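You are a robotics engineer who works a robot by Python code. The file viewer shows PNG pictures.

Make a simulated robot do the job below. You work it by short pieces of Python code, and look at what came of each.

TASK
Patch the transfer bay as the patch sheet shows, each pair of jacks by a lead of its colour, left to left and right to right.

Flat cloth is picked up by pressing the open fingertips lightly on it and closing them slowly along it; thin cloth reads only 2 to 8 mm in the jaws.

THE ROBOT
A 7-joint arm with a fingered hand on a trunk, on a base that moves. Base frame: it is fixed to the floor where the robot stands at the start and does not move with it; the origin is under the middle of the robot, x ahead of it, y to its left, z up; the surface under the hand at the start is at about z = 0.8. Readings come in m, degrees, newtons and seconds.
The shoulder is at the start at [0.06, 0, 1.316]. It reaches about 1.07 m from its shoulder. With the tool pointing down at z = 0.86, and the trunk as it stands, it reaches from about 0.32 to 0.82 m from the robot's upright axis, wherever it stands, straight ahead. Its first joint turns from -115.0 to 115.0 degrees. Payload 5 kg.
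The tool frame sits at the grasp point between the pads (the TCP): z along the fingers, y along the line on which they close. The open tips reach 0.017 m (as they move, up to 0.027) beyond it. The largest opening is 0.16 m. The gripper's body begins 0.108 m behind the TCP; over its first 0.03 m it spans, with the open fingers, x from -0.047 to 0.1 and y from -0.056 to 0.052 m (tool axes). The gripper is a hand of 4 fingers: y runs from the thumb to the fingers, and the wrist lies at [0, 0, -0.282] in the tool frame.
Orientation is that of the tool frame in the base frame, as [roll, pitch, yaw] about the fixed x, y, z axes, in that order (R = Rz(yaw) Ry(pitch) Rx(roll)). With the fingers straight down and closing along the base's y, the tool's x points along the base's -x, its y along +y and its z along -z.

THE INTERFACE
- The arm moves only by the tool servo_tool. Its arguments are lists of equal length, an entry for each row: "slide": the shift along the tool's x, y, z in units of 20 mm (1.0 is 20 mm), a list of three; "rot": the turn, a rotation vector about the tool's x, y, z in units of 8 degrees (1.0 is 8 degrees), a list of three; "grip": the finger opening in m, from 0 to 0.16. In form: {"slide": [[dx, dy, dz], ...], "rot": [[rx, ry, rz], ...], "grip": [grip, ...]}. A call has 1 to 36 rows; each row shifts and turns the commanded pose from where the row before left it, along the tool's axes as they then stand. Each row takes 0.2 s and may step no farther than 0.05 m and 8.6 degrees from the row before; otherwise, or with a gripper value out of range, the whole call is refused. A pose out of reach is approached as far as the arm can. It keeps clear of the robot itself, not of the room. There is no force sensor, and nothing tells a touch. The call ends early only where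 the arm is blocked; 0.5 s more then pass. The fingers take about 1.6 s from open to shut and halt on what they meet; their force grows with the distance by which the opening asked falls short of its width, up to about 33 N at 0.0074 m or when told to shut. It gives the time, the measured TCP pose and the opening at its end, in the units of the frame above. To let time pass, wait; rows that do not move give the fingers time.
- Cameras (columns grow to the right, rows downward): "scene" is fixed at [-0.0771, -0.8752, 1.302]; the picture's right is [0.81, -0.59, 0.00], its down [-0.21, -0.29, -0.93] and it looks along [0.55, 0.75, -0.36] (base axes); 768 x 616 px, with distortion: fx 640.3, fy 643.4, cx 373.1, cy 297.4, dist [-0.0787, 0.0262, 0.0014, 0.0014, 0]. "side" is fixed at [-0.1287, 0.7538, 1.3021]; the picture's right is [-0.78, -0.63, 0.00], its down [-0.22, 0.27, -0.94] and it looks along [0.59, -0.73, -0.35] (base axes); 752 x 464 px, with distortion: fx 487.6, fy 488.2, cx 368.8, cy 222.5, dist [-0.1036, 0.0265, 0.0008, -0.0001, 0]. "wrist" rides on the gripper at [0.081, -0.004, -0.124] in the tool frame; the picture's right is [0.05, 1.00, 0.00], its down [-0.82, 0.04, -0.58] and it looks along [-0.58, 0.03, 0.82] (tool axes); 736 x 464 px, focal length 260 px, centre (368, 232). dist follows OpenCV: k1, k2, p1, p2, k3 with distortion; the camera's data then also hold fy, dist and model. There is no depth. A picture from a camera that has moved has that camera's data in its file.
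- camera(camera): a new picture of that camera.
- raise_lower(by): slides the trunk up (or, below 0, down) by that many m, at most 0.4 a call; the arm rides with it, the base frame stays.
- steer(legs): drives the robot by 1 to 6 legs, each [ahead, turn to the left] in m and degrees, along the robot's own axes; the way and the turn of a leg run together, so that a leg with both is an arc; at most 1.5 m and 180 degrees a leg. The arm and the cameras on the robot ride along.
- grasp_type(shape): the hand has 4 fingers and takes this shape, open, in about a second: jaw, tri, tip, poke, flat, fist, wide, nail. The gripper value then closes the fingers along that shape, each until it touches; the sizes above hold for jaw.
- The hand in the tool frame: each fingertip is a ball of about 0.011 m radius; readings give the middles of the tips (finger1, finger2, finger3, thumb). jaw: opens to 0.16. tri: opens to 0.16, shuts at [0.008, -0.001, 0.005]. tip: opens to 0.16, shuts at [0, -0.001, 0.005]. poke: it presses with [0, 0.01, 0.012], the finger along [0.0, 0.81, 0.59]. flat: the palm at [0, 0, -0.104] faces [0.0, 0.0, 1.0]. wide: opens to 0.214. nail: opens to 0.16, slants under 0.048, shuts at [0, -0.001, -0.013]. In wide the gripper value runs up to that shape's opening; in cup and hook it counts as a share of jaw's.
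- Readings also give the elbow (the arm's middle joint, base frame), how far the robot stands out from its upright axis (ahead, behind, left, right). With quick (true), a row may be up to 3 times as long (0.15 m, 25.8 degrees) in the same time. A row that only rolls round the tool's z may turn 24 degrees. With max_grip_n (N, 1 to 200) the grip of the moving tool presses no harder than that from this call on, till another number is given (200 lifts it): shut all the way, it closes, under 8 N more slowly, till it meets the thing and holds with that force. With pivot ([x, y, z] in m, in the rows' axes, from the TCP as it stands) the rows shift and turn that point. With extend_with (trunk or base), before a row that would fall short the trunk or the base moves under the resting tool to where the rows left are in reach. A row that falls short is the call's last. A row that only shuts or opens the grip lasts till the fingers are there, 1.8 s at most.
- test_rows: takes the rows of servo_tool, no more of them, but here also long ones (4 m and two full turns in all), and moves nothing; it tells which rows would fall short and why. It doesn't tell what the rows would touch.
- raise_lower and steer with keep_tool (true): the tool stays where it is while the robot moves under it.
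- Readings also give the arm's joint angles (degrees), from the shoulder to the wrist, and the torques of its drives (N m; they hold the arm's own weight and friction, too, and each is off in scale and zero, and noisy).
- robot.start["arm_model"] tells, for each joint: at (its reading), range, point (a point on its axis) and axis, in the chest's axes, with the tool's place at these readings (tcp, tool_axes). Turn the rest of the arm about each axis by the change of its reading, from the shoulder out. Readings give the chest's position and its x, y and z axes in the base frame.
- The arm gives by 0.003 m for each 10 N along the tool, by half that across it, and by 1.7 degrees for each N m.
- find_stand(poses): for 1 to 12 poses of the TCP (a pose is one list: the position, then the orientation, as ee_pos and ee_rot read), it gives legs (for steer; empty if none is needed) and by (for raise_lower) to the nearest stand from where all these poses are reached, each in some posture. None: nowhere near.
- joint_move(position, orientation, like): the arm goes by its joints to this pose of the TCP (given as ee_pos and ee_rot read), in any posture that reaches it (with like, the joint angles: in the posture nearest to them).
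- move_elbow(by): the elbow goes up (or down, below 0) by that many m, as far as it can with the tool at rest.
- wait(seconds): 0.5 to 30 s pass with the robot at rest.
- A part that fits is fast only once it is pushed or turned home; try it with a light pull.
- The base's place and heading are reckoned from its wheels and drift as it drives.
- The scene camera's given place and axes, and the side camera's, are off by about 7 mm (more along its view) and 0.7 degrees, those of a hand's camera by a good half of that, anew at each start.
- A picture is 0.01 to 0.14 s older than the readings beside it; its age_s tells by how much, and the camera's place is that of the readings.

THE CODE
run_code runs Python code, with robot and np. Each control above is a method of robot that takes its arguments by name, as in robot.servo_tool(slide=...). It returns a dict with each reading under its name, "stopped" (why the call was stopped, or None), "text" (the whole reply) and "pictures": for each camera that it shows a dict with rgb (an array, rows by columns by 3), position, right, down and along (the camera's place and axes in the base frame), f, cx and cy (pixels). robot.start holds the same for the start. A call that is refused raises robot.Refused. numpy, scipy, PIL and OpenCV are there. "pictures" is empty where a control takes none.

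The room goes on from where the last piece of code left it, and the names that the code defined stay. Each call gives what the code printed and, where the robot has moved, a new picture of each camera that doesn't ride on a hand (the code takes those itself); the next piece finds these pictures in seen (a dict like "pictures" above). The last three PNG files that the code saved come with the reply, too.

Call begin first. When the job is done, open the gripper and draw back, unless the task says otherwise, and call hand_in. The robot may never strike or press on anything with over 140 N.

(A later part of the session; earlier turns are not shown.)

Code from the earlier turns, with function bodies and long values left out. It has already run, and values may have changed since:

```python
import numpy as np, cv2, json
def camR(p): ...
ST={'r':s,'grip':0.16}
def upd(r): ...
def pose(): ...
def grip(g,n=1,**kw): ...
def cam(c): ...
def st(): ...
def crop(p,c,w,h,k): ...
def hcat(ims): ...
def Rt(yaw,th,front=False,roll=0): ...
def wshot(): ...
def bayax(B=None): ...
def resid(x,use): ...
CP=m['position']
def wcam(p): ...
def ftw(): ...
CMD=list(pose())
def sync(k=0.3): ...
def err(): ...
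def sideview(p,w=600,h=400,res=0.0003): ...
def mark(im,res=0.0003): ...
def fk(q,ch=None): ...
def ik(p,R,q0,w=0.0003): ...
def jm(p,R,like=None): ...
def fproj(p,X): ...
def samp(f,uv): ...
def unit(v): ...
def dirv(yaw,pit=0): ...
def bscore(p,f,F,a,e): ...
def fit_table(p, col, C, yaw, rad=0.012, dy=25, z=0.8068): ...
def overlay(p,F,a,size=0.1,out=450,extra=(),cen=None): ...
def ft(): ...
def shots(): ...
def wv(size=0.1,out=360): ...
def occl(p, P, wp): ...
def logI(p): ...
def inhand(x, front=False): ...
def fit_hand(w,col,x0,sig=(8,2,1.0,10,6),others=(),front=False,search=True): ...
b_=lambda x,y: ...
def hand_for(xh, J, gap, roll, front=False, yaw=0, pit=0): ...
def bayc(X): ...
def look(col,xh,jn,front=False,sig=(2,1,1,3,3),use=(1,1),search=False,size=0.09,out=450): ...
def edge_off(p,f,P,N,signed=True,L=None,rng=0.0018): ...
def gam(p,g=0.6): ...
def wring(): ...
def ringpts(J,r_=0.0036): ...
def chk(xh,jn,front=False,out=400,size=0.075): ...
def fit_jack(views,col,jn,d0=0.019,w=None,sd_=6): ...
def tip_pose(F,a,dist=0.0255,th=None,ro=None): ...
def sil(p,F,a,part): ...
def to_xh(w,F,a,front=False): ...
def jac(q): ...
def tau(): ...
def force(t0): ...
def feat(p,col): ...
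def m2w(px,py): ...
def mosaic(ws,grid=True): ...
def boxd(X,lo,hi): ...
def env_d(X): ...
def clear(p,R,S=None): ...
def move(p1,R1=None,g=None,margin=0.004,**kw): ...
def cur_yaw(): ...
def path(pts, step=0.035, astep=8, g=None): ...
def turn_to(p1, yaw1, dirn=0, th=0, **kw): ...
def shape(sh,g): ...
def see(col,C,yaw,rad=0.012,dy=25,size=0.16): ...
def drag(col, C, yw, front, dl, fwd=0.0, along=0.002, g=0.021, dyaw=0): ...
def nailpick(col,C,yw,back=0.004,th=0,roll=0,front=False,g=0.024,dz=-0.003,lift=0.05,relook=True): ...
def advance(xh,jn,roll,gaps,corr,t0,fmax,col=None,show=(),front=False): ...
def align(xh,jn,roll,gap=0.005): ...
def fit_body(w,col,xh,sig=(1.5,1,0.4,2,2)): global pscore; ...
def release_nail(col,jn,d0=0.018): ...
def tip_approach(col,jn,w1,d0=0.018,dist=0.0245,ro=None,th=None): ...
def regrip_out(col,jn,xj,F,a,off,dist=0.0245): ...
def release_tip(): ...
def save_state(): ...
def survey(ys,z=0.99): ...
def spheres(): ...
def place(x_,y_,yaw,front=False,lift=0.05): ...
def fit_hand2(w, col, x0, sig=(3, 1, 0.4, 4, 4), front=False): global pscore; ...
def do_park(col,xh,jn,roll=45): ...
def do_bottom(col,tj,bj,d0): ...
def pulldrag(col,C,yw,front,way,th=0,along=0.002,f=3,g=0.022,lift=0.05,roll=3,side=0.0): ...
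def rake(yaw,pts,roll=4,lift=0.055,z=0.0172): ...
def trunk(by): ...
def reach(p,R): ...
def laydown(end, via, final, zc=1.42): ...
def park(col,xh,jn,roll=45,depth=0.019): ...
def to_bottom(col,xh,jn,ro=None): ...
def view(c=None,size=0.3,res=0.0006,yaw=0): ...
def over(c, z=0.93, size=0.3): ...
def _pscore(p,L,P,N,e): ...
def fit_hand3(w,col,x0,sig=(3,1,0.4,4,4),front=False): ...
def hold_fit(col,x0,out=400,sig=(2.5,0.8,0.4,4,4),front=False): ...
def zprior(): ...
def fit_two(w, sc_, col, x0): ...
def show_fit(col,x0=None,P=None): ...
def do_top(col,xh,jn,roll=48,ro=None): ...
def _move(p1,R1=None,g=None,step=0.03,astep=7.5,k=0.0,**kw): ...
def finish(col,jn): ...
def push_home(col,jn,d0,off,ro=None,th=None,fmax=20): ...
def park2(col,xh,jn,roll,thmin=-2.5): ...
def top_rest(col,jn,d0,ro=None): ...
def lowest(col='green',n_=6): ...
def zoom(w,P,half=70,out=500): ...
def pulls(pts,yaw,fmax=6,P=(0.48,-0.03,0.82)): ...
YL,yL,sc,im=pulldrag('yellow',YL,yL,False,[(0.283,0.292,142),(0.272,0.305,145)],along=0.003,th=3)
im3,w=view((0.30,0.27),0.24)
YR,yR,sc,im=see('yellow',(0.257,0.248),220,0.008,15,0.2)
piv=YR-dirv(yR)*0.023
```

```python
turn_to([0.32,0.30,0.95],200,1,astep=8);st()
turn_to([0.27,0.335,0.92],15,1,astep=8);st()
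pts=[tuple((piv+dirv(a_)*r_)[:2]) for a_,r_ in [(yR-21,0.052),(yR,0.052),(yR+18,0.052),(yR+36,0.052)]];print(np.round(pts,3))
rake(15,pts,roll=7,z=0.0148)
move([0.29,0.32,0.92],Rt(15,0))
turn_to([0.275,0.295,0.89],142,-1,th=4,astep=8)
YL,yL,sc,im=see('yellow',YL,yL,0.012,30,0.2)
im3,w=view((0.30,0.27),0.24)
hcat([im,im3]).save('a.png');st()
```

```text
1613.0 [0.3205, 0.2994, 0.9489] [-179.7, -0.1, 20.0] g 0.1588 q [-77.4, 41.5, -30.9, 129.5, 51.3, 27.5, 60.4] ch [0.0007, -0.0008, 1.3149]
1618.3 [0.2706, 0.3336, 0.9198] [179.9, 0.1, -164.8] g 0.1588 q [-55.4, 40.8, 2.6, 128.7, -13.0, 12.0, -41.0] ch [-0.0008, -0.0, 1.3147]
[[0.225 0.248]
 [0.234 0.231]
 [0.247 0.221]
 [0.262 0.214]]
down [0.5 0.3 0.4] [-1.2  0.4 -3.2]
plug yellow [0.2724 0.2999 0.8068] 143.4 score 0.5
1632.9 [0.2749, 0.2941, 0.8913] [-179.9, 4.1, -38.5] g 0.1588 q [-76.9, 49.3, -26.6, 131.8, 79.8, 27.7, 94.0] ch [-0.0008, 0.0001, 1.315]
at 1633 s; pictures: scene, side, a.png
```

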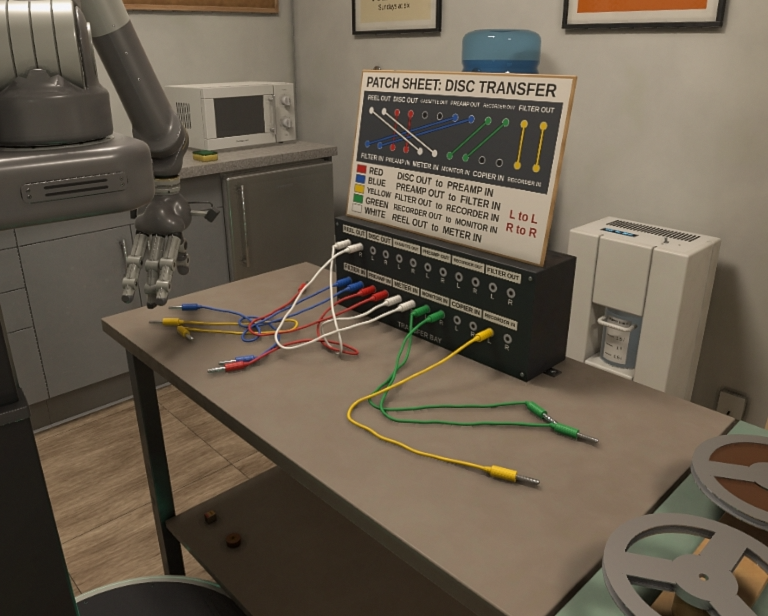

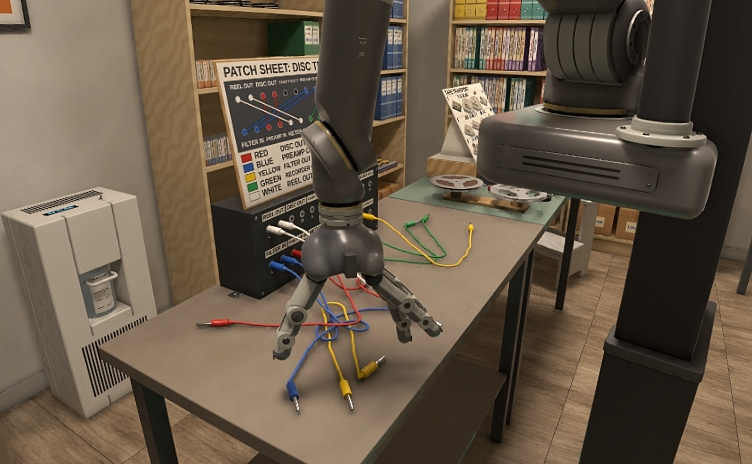

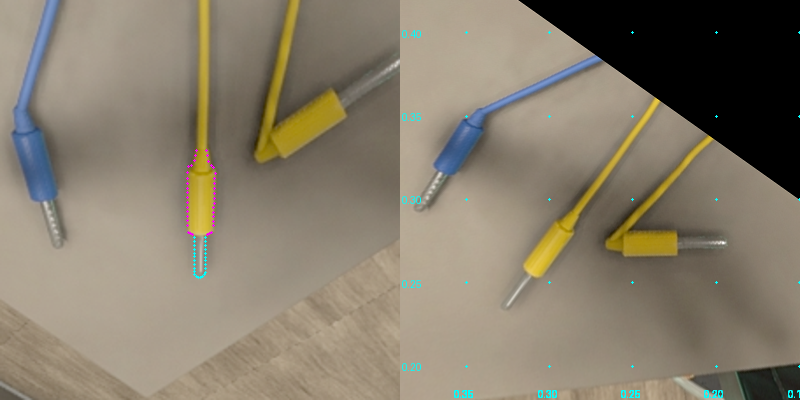

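```python
shape('nail',0.024)
xh,ims=nailpick('yellow',YL,yL,back=0.0035,th=5,roll=0.5,lift=0.035)
hcat(ims).save('a.png');st()
```

```text
plug yellow [0.2717 0.3004 0.8068] 143.2 score 0.54
down z 0.7986 [0.5 0.4 1.6] [0.1 0.4 5.9] [0.8118 0.8103 0.8166 0.8122]
shut 0.0131
lift 0.009
t 1643.2 w 0.006 [  0.4  12.2 -12. ] [ -0.1 -17.1 -14.5] idle [30.7 96.1  3.6] [-30.6 108.3  -1.9]
in hand [20.  -1.9 -7.3  2.8 -0.2] 36.1 w 0.006
1643.2 [0.2737, 0.2947, 0.8356] [179.7, 4.8, -37.0] g 0.006 q [-73.5, 57.8, -22.5, 127.3, 90.4, 27.7, 82.9] ch [-0.0008, -0.0, 1.3147]
at 1643 s; pictures: scene, side, a.png
```

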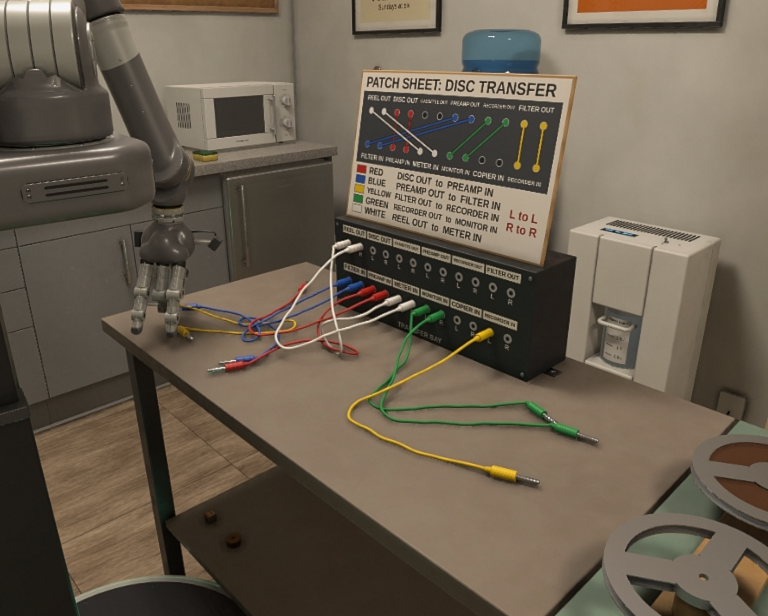

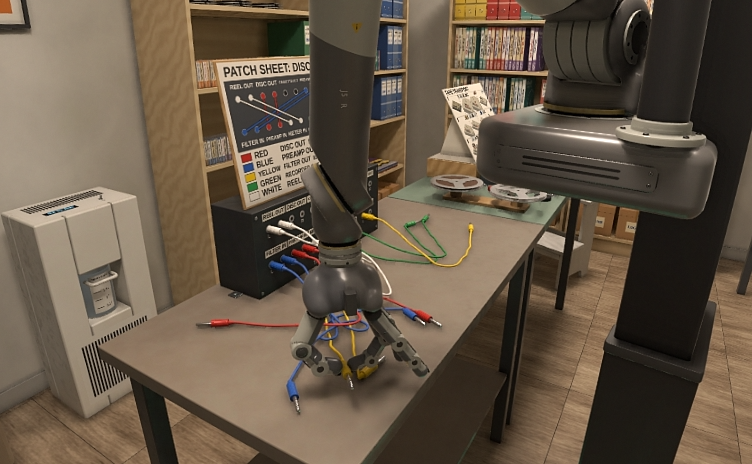

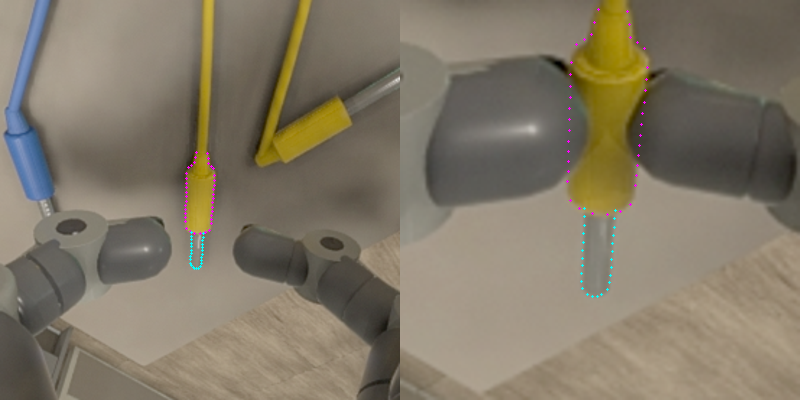

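```python
ims=pulls([(0.245,0.335,0.84),(0.22,0.375,0.842),(0.20,0.41,0.845)],135,P=(0.35,0.22,0.81))
hcat(ims).save('a.png');ft();st()
```

```text
[0.245 0.335 0.84 ] F [-0.2 -0.5 -0.6] w 0.006
[0.22  0.375 0.842] F [-0.3 -0.8 -0.6] w 0.006
[0.2   0.41  0.845] F [-0.8 -0.3 -2.2] w 0.0054
t 1648.3 w 0.0054 [  0.4  12.2 -12. ] [ -0.1 -16.9 -14.8] idle [30.6 94.2  4.2] [-30.7  95.4   3.9]
1648.3 [0.2009, 0.4107, 0.8446] [179.9, 3.0, -45.0] g 0.0054 q [-91.1, 57.4, -23.0, 118.6, 72.5, 25.5, 129.2] ch [-0.001, 0.0003, 1.3145]
at 1649 s; pictures: scene, side, a.png
```

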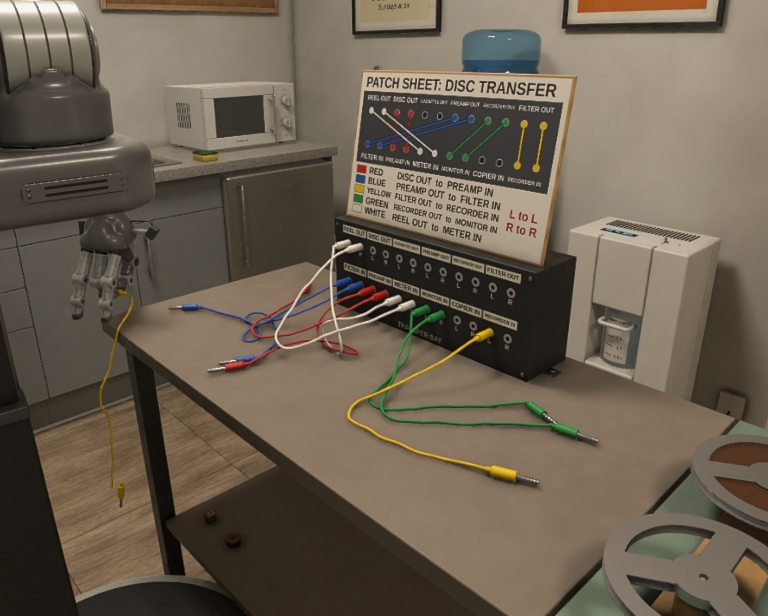

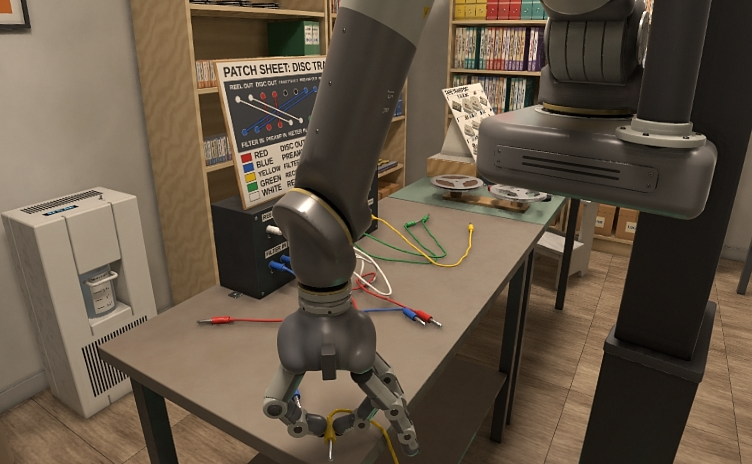

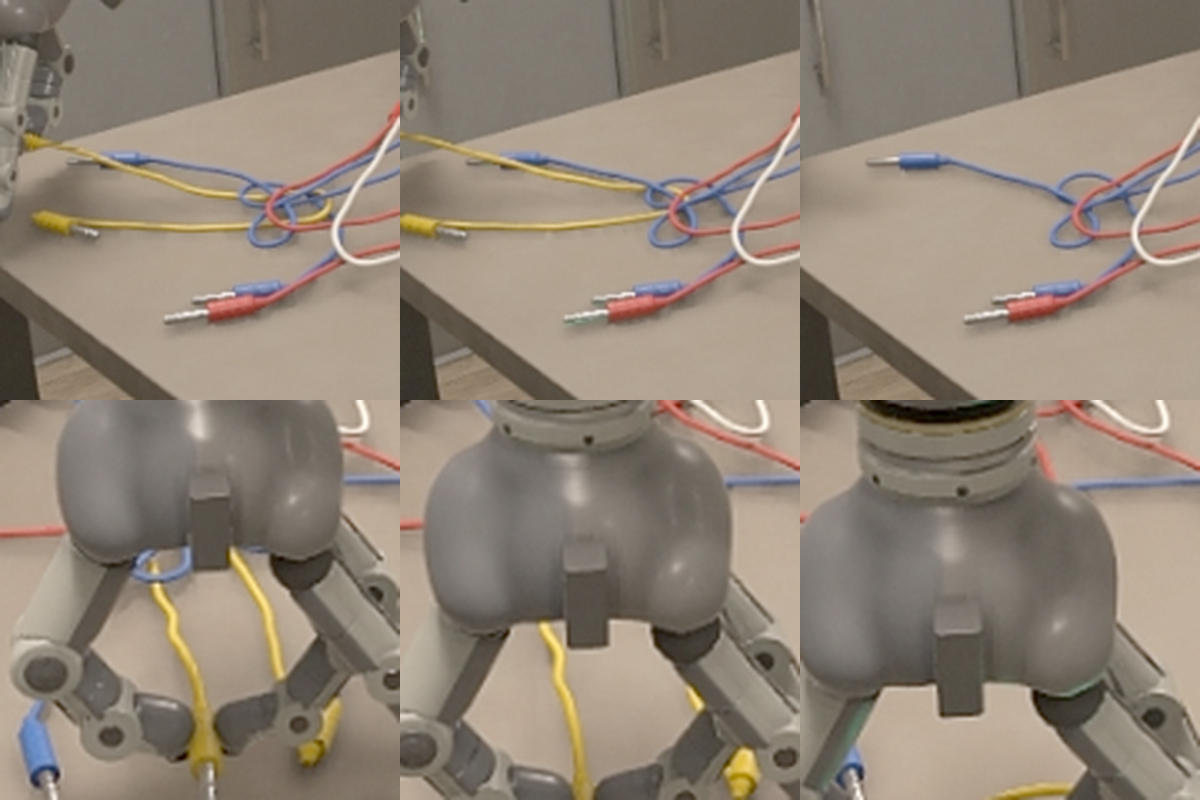

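```python
upd(robot.wait(seconds=2))
move([0.17,0.43,0.95],Rt(150,0),step=0.01);st()
move([0.18,0.43,1.15],Rt(190,0),step=0.01);st();s1=cam('scene')
move([0.21,0.42,1.38],Rt(230,0),step=0.008);st();ft()
crop(s1,(150,330),300,400,1.5).save('a.png')
```

```text
1658.9 [0.1706, 0.4296, 0.9502] [-179.8, -0.3, -30.1] g 0.0046 q [-103.9, 44.7, -31.8, 121.5, 43.0, 32.4, 144.2] ch [-0.0006, 0.0003, 1.3151]
1663.8 [0.1792, 0.4298, 1.1497] [180.0, 0.0, 10.0] g 0.0046 q [-95.6, 16.0, -23.6, 119.5, -5.4, 53.7, 132.5] ch [-0.0008, 0.0002, 1.3147]
1670.2 [0.2081, 0.4194, 1.3815] [-179.8, 0.0, 49.8] g 0.0046 q [-89.9, 1.9, -20.1, 99.2, -27.6, 94.5, 81.5] ch [-0.0008, 0.0001, 1.3147]
t 1670.2 w 0.0046 [  0.4  12.2 -12. ] [  0.6 -17.5 -13.9] idle [30.6 94.2  4.2] [-30.7  95.4   3.9]
at 1670 s; pictures: scene, side, a.png
```

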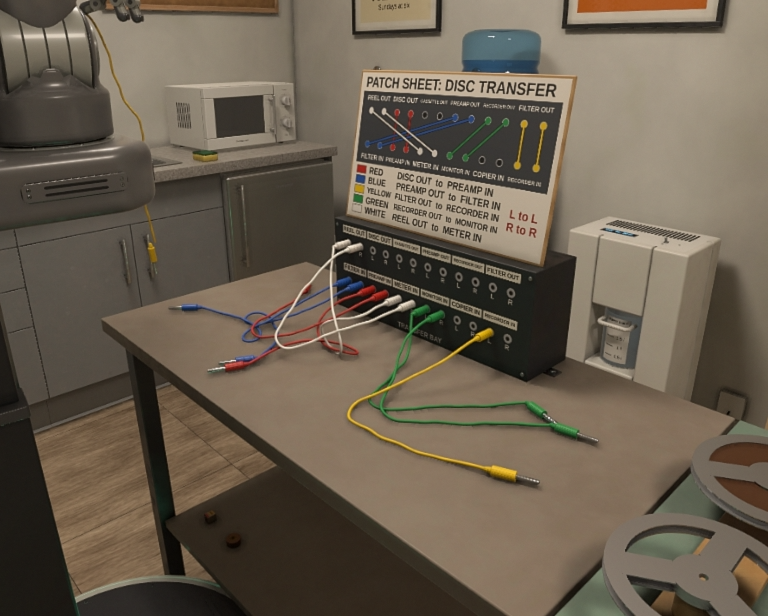

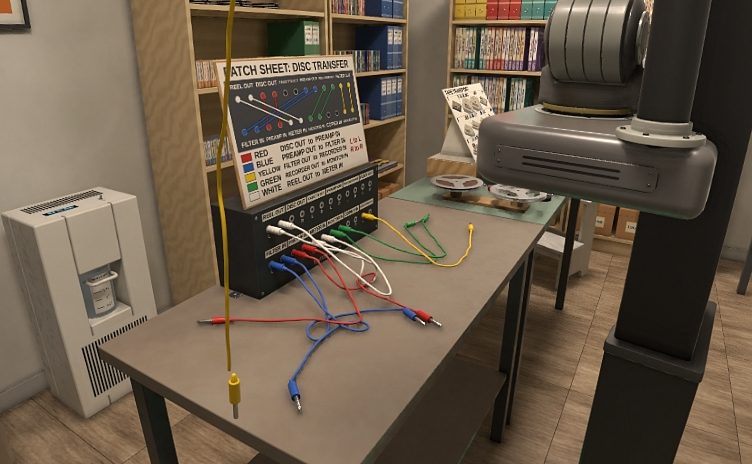

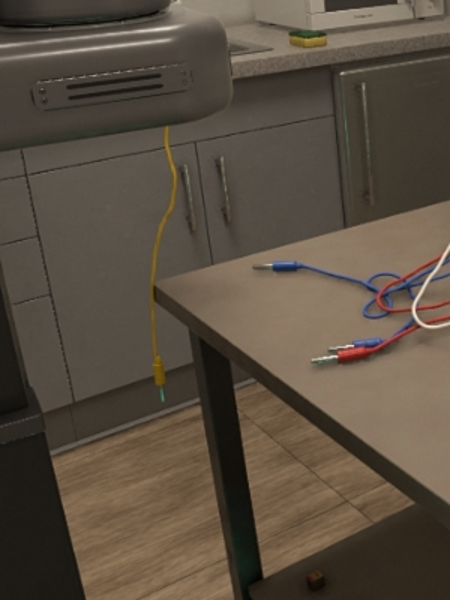

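```python
path([((0.33,0.35,1.42),Rt(265,0)),((0.44,0.18,1.43),Rt(295,0)),((0.47,-0.02,1.43),Rt(315,0)),((0.47,-0.25,1.41),Rt(330,0)),((0.52,-0.42,1.38),Rt(335,0)),((0.55,-0.48,1.36),Rt(335,0))],step=0.012,astep=3)
upd(robot.wait(seconds=5));st();ft()
```

```text
1699.6 [0.545, -0.4819, 1.3615] [-180.0, 0.1, 154.8] g 0.0046 q [28.1, 49.0, -47.1, 40.7, -8.7, 123.2, -164.7] ch [0.001, -0.0002, 1.3127]
t 1699.6 w 0.0046 [ -1.   12.  -12.5] [  0.6 -17.5 -13.9] idle [30.6 94.2  4.2] [-30.7  95.4   3.9]
at 1700 s; pictures: scene, side
```

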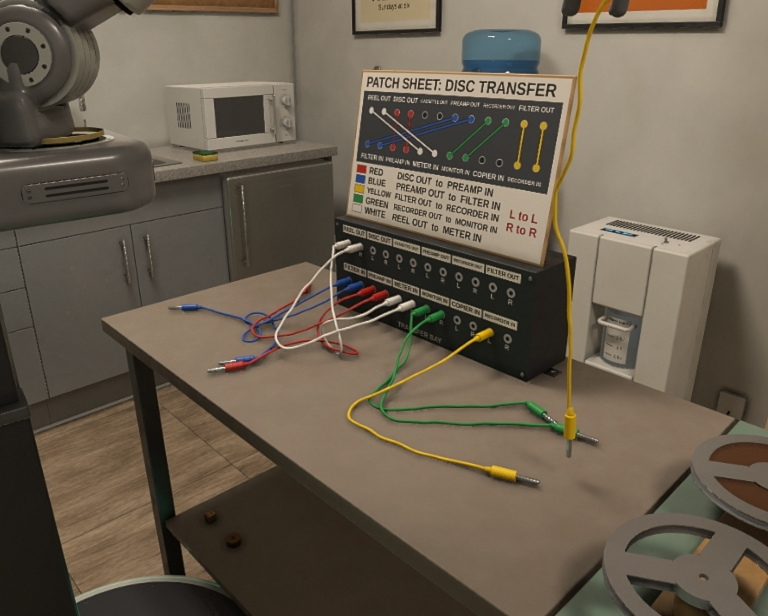

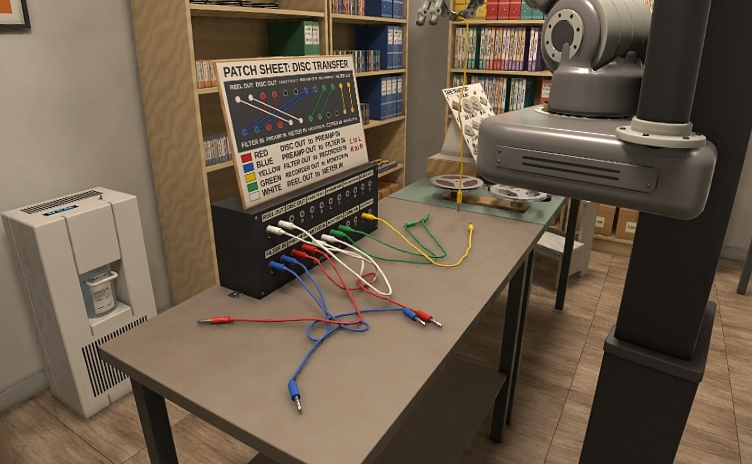

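```python
ims=[]
for p,y_ in [((0.55,-0.48,1.305),-25),((0.555,-0.39,1.26),-15),((0.55,-0.29,1.19),0),((0.54,-0.22,1.10),12),((0.53,-0.18,1.02),12)]:
    move(p,Rt(y_,0),step=0.01,astep=4);ims.append(crop(cam('scene'),(520,400),400,360,0.8))
hcat(ims).save('a.png');st()
```

```text
1719.0 [0.53, -0.1799, 1.0222] [179.8, -0.1, -168.5] g 0.0046 q [-0.2, 37.8, -25.8, 111.6, 15.9, 42.5, -155.5] ch [-0.0004, 0.0001, 1.315]
at 1719 s; pictures: scene, side, a.png
```

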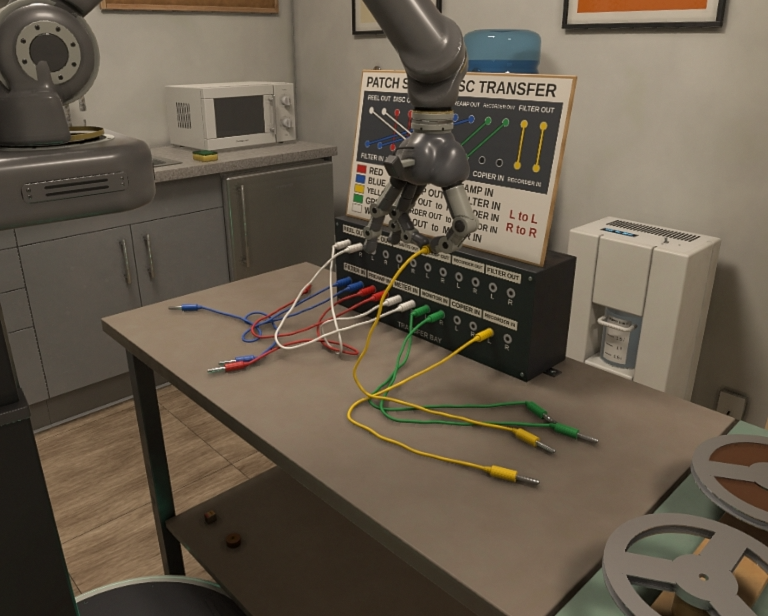

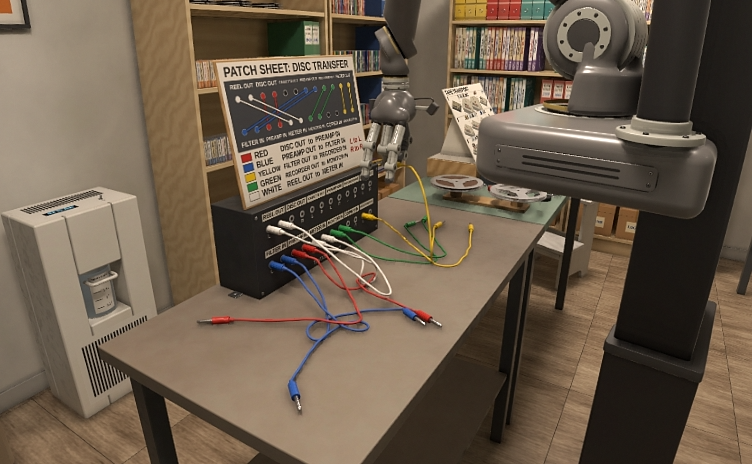

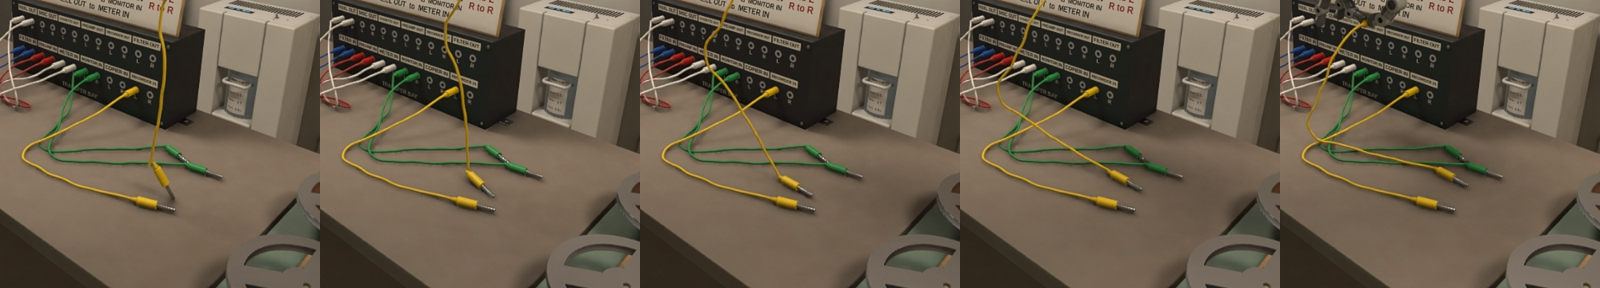

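```python
P=np.array([0.51,-0.18,1.02]);R=Rt(7,0);move(P,R,step=0.01)
for q3 in (-5,15,35,55):
    q=np.array(ST['r']['joint angles'],float);q0=q.copy();d_=q3-q[2];q0[2]=q3;q0[0]+=d_*0.8;q0[4]-=d_;q0[6]+=d_*0.6
    q1,e=ik(P,R,q0);print(q1.round(0),round(e,4));jm(P,R,q1)
xh,i2=show_fit('yellow',xh,[0.50,-0.17,0.985]);move([0.54,-0.21,0.98],Rt(7,0),step=0.015)
hcat(i2).save('a.png');st()
```

```text
[  16.   34.   -7.  115.   -2.   37. -135.] 0.0
jm [ 0.6  0.5 -0.3] [-0.0993 -0.0121 -0.1   ] [16.5, 33.5, -6.2, 115.2, -3.0, 36.7, -133.6]
[  33.   34.   13.  115.  -23.   37. -117.] 0.0
jm [ 0.2  0.  -0.2] [-0.0368  0.2977  0.1   ] [32.8, 34.2, 13.0, 114.9, -23.5, 37.8, -117.1]
[  49.   38.   32.  115.  -45.   42. -102.] 0.0
jm [ 0.2  0.3 -0.2] [0.2977 0.0371 0.2   ] [48.6, 37.9, 31.8, 115.1, -43.7, 41.9, -103.0]
[ 62.  46.  50. 115. -65.  52. -91.] 0.0
jm [ 0.2  0.1 -0.1] [ 0.036  -0.2978 -0.2   ] [62.3, 45.7, 49.7, 115.4, -65.3, 51.2, -90.9]
wrist [20.  -2.  -4.4 -0.2 -0.1] 28 both [19.9 -2.  -3.8 -2.3  0.1] 46 w 0.0046
1729.7 [0.5406, -0.2104, 0.9807] [180.0, 0.1, -173.1] g 0.0046 q [58.9, 52.8, 45.2, 107.2, -67.5, 51.8, -93.6] ch [-0.0003, 0.0001, 1.3145]
at 1730 s; pictures: scene, side, a.png
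```

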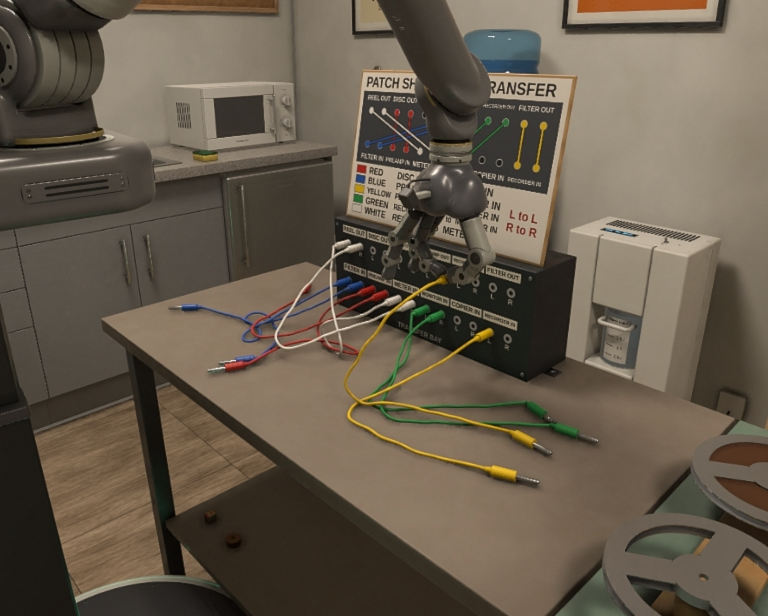

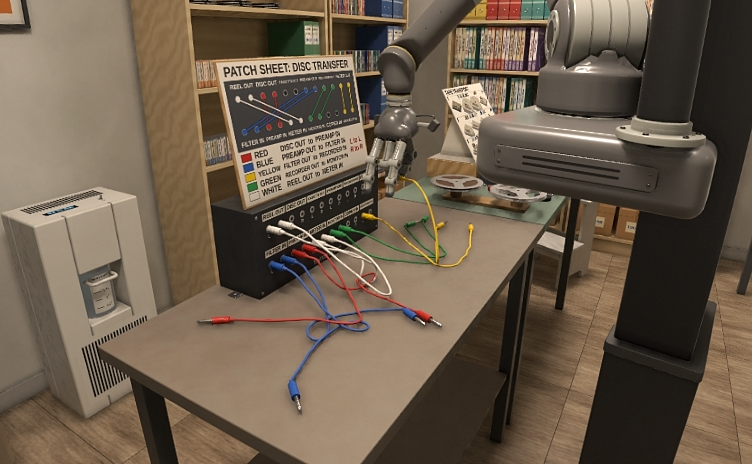

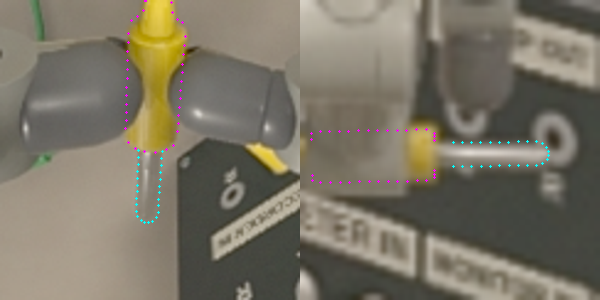

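```python
d0,ims=park2('yellow',xh,'T12',48);print(d0)
hcat(ims).save('a.png');st()
```

```text
nr 8 tip [-4.4  0.8 -0.3] dir [-0.1 -0.1] err [-0.2 -0.4  0.5] w 0.0046 [0.99, -31.85, 8.28, -4.27, 1.35, 1.48, 0.02]
1: tip [ 0.8 -1.3  0.7] F [ 1. -0.  0.] | 4: tip [ 3.7 -0.7  0.3] F [0. 0. 1.] | 7: tip [ 7.1 -0.1 -0.1] F [1. 1. 0.] | 10: tip [10.3 -0.3  0.2] F [-2.  1.  1.] | 15: tip [13.6 -0.1 -0.4] F [-4.  2.  0.] | 20: tip [18.  -0.8 -0.1] F [-6.  3. -1.]
0.0180145084847788
1738.6 [0.6209, -0.2413, 0.9441] [132.1, -1.8, -171.6] g 0.0045 q [49.7, 92.3, 47.2, 34.1, -54.1, 117.0, -166.7] ch [-0.0006, 0.0002, 1.3162]
at 1739 s; pictures: scene, side, a.png
```

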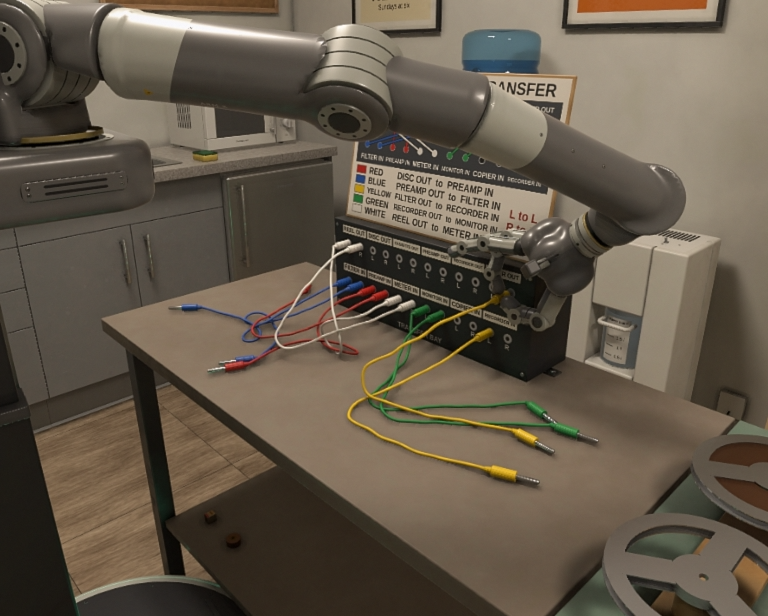

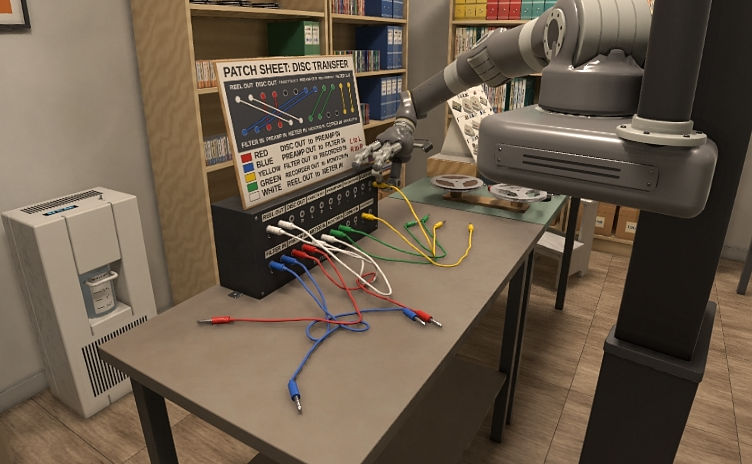

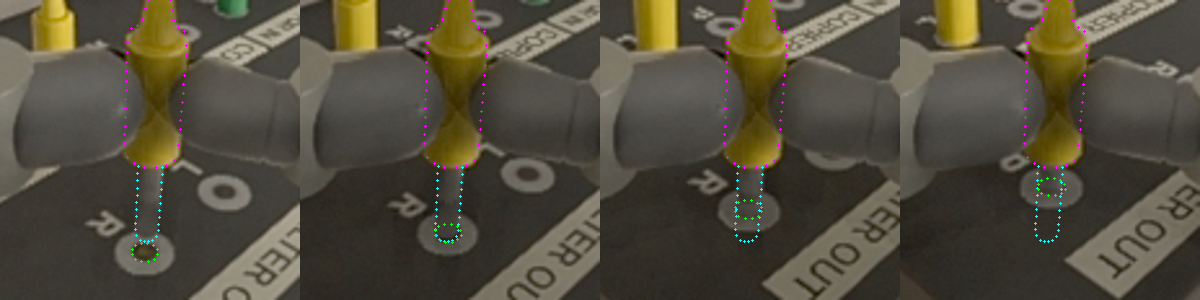

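```python
i2=do_bottom('yellow','T12','B12',d0)
hcat(i2).save('a.png')
```

```text
parked [17.1  0.7 -0.1] 44 off [-0.1 -0.4 -0.4] 11
regrip [24.2 -0.5  4.2 50.  -1.6] w 0.0116
pull [ 1. -0.  1.] after [-0.   0.2  0.2 -0.1 -0.6] 12
nr 8 tip [-3.8 -0.2 -0.1] dir [-0. -0.] err [ 2.6 -1.   0.2] w 0.0118 [1.8, -21.13, 14.17, 4.24, 0.8, 0.46, 0.2]
body check [-0.   0.1 -0.  -0.  -0.3] 11
1: tip [ 2.6 -0.4  0.3] F [-1. -0. -0.] | 5: tip [ 6.2 -0.6  0.5] F [-1.  0. -0.] | 9: tip [10.2 -0.3  0.9] F [-2. -0.  0.] | 15: tip [14.7 -0.9  0.9] F [-4. -0. -1.] | 19: tip [18.  -1.   0.7] F [-6.  1. -1.]
26: [-49.5  -0.5   0.3] F [-9.  0. -2.] w 4.0 | 32: [-42.8  -0.7  -0.6] F [-9. -0. -1.] w 3.9 | 37: [-39.6  -0.8  -0. ] F [-8.  1. -1.] w 4.9 | 40: [-38.2  -1.2  -0.1] F [-15.   0.  -3.] w 4.4 | 42: [-37.8  -1.2  -0. ] F [-19.   1.  -3.] w 5.3 | 44: [-37.6  -0.6  -0.2] F [-22.   1.  -3.] w 4.6
HOME? B12 [29.1 -0.  -0.4] 18
1776.5 [0.574, -0.2708, 0.9355] [169.3, 24.8, -177.5] g 0.021 q [72.4, 60.8, 41.1, 105.9, -36.8, 19.4, -120.7] ch [-0.0006, -0.0003, 1.3142]
at 1777 s; pictures: scene, side, a.png
```

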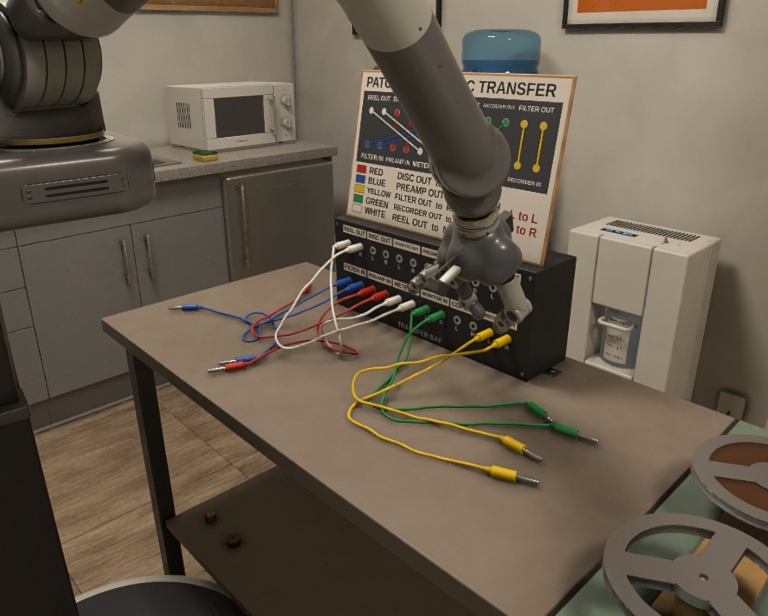

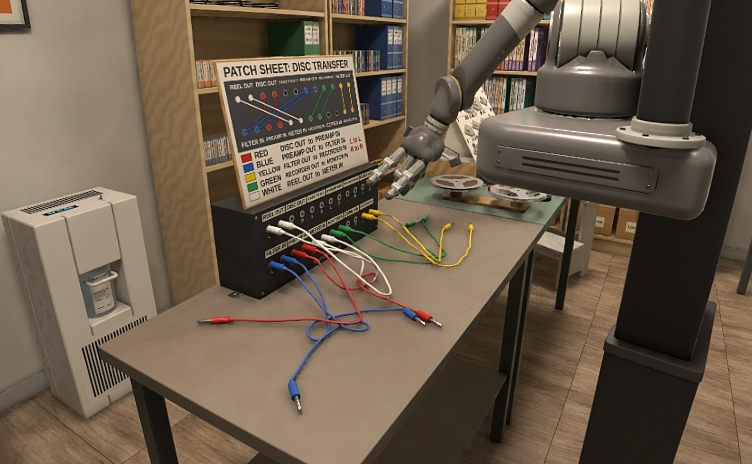

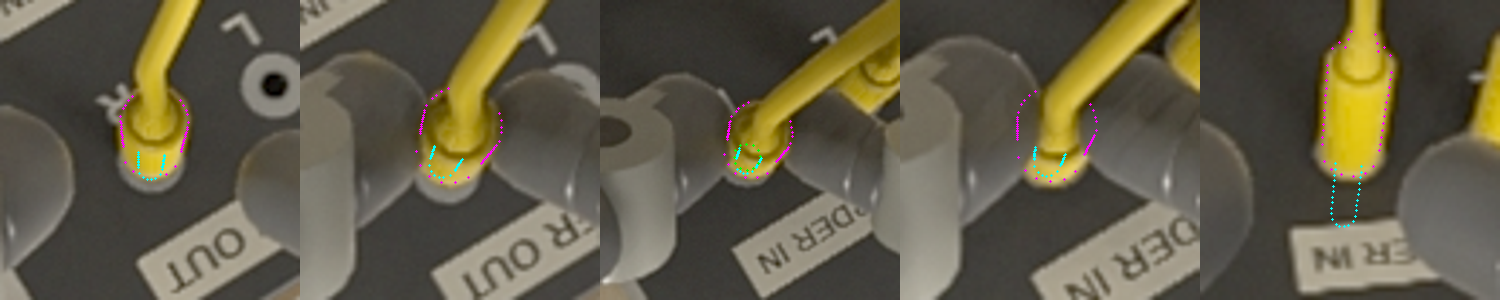

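```python
move([0.48,-0.28,1.01],Rt(7,0))
ws=survey([-0.38,-0.15,0.06,0.28],z=1.0); mosaic(ws).save('m.png'); st()
```

```text
1789.0 [0.4102, 0.2804, 0.9986] [-179.8, -6.7, -172.8] g 0.1601 q [-10.5, 40.0, 30.9, 116.4, -38.7, 43.4, -48.9] ch [-0.0003, -0.0002, 1.3145]
at 1789 s; pictures: scene, side, m.png
```

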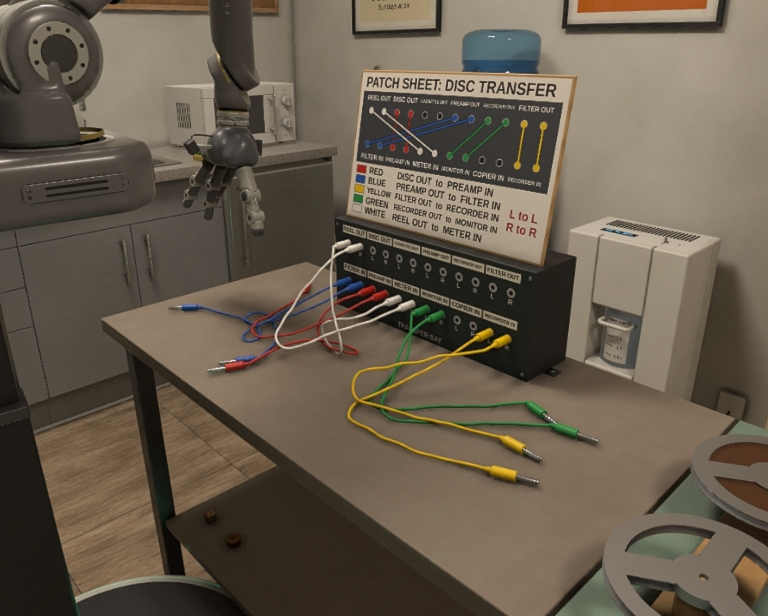

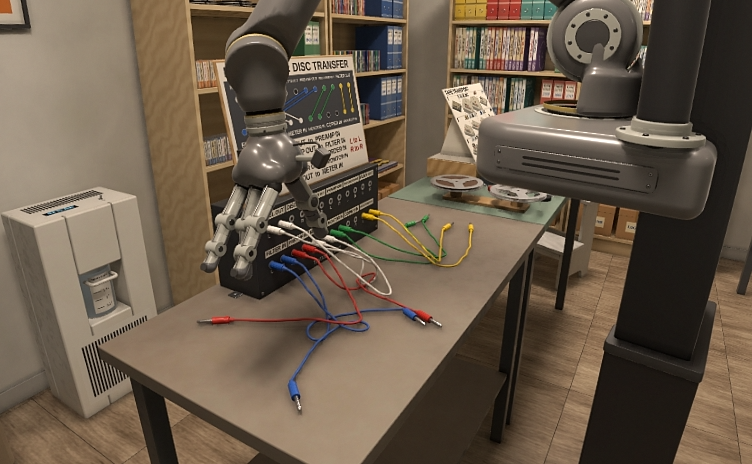

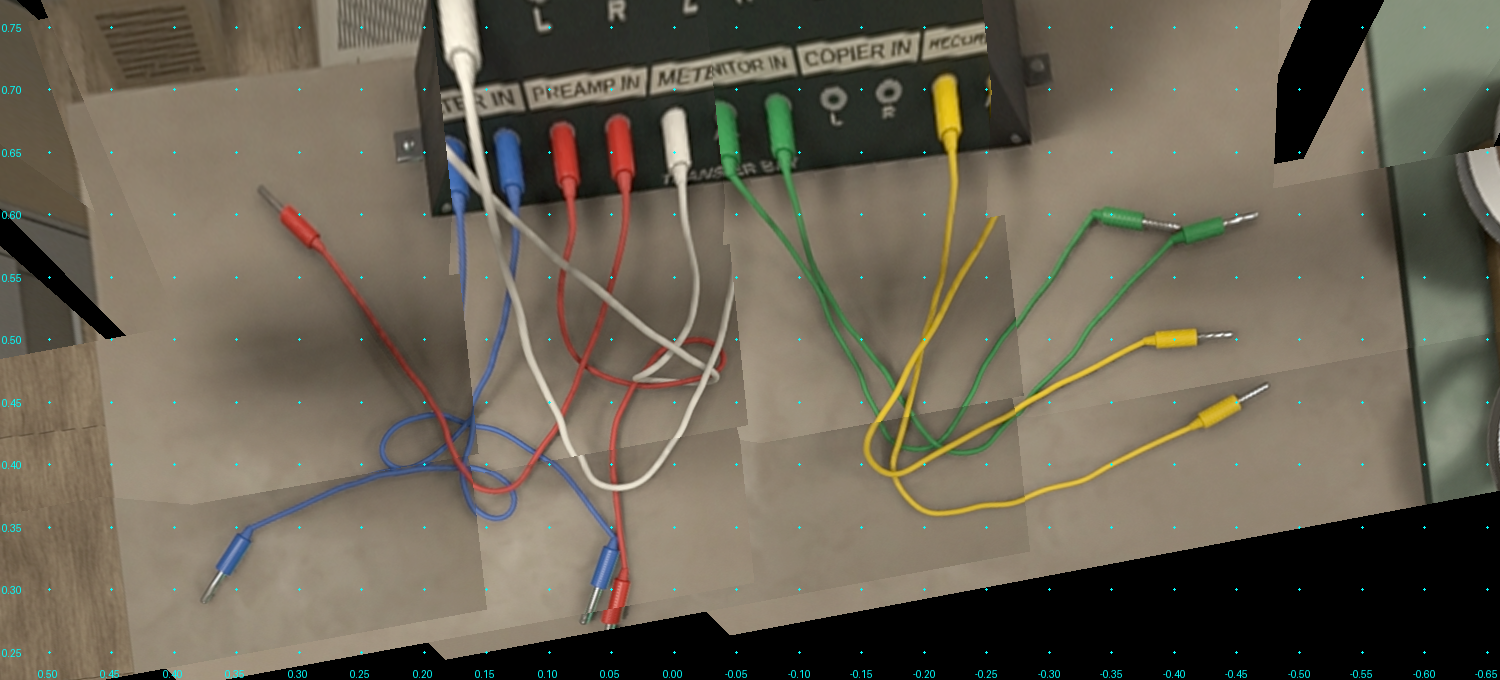

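```python
move([0.44,0.10,1.02],Rt(7,0));move([0.43,-0.05,1.0],Rt(7,0))
turn_to([0.42,-0.04,0.985],170,-1,astep=8);st()
move([0.33,0.0,0.92],Rt(168,17),g=0.03,step=0.02);move([0.285,0.04,0.865],Rt(166,17),step=0.02)
CR,yr,sc,im=see('red',(0.29,0.047),165,0.008,15,0.2)
CBl,yb,sc,im2=see('blue',(0.317,0.057),157,0.008,15,0.2)
im3,w=view((0.30,0.04),0.24)
hcat([im,im2,im3]).save('a.png');st()
```

```text
1798.5 [0.4207, -0.0415, 0.9857] [-180.0, -0.3, -10.0] g 0.1601 q [-11.3, 29.9, -19.0, 136.2, 27.4, 20.4, 58.4] ch [-0.0006, -0.0001, 1.3145]
plug red [0.2939 0.0458 0.8068] 167.5 score 0.54
plug blue [0.3237 0.0523 0.8068] 160.0 score 0.0
1801.9 [0.2851, 0.0385, 0.8644] [179.9, 17.0, -13.8] g 0.0299 q [-6.6, 50.7, -2.6, 137.8, 39.9, 12.1, 61.9] ch [-0.0007, 0.0002, 1.3145]
at 1802 s; pictures: scene, side, a.png
```

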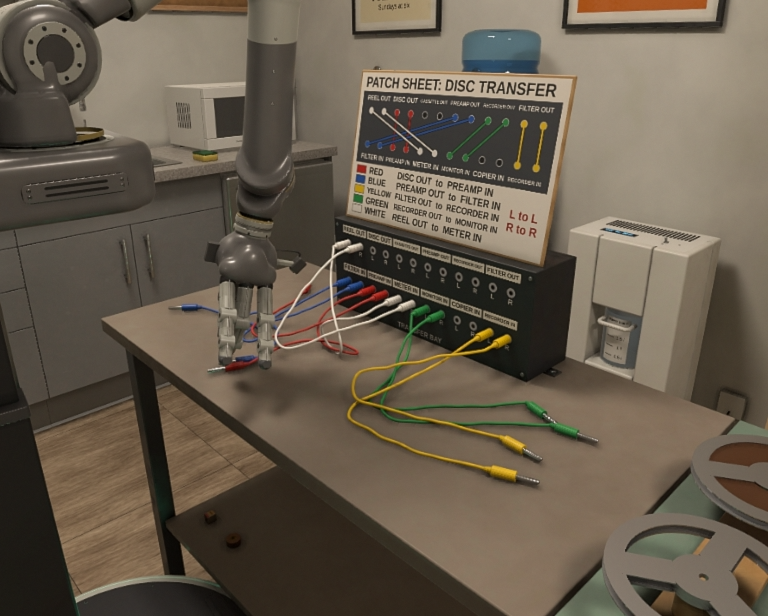

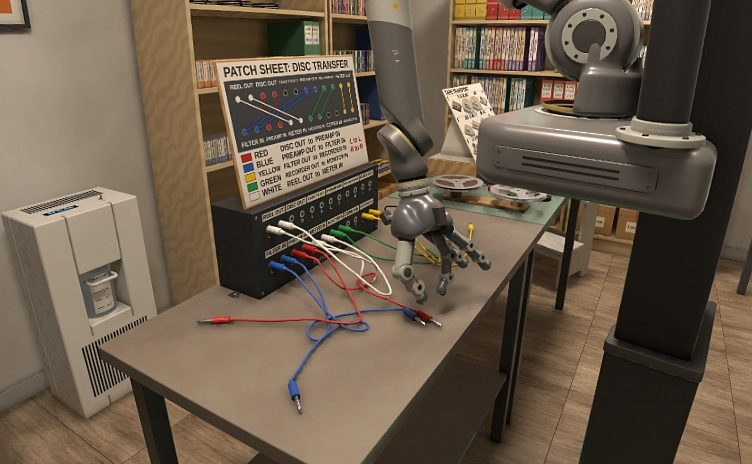

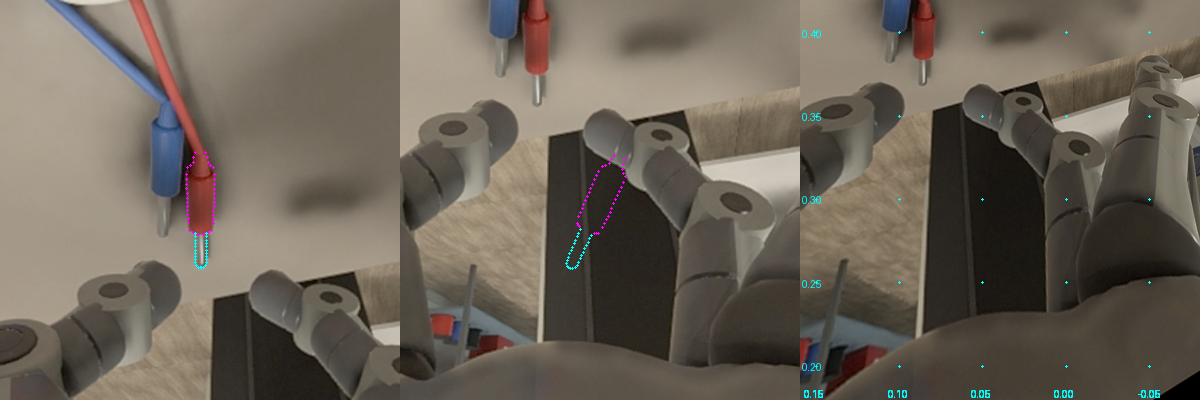

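```python
for i in range(3):
    p=wshot();w=wcam(p);print({k:np.round(p[k],3) for k in ('position','right','down','along')},w['tp'].round(4),np.round(w['position'],3),np.round(w['along'],3))
```

```text
{'position': array([0.394, 0.017, 0.959]), 'right': array([-0.188, -0.982, -0.012]), 'down': array([-0.603,  0.107,  0.79 ]), 'along': array([-0.775,  0.156, -0.613])} [ 0.3219 -0.0674  0.8856] [0.403 0.014 0.967] [-0.318  0.351 -0.881]
{'position': array([0.394, 0.017, 0.959]), 'right': array([-0.188, -0.982, -0.012]), 'down': array([-0.603,  0.107,  0.79 ]), 'along': array([-0.775,  0.156, -0.613])} [ 0.3219 -0.0674  0.8856] [0.403 0.014 0.967] [-0.318  0.351 -0.881]
{'position': array([0.394, 0.017, 0.959]), 'right': array([-0.188, -0.982, -0.012]), 'down': array([-0.603,  0.107,  0.79 ]), 'along': array([-0.775,  0.156, -0.613])} [ 0.3219 -0.0674  0.8856] [0.403 0.014 0.967] [-0.318  0.351 -0.881]
at 1802 s; pictures: none, as the robot has not moved
```

```python
R1c=CR.copy()
CR=camR(ws[0])@ws[0]['tR'];print(CR.round(4),np.abs(CR-camR(ws[3])@ws[3]['tR']).max(),CP)
CR_SAVE=CR.copy();CP_SAVE=CP.copy()
w=wcam(wshot());print(w['tp'].round(4),pose()[0])
Pr,yr,sc,im=see('red',R1c,yr,0.008,15,0.2)
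Pb,yb,sc,im2=see('blue',(0.317,0.057),160,0.008,15,0.2)
im3,w=view((0.30,0.04),0.24)
hcat([im,im2,im3]).save('a.png');st()
```

```text
[[ 0.0553  0.9985  0.0046]
 [-0.8131  0.0477 -0.5802]
 [-0.5795  0.0284  0.8145]] 8.396061623727746e-16 [ 0.0864 -0.004  -0.134 ]
[0.284  0.0387 0.8642] [0.2851 0.0385 0.8644]
plug red [0.2939 0.0458 0.8068] 167.5 score 0.54
plug blue [0.3179 0.0564 0.8068] 162.4 score 0.55
1801.9 [0.2851, 0.0385, 0.8644] [179.9, 17.0, -13.8] g 0.0299 q [-6.6, 50.7, -2.6, 137.8, 39.9, 12.1, 61.9] ch [-0.0007, 0.0002, 1.3145]
at 1802 s; pictures: a.png
```

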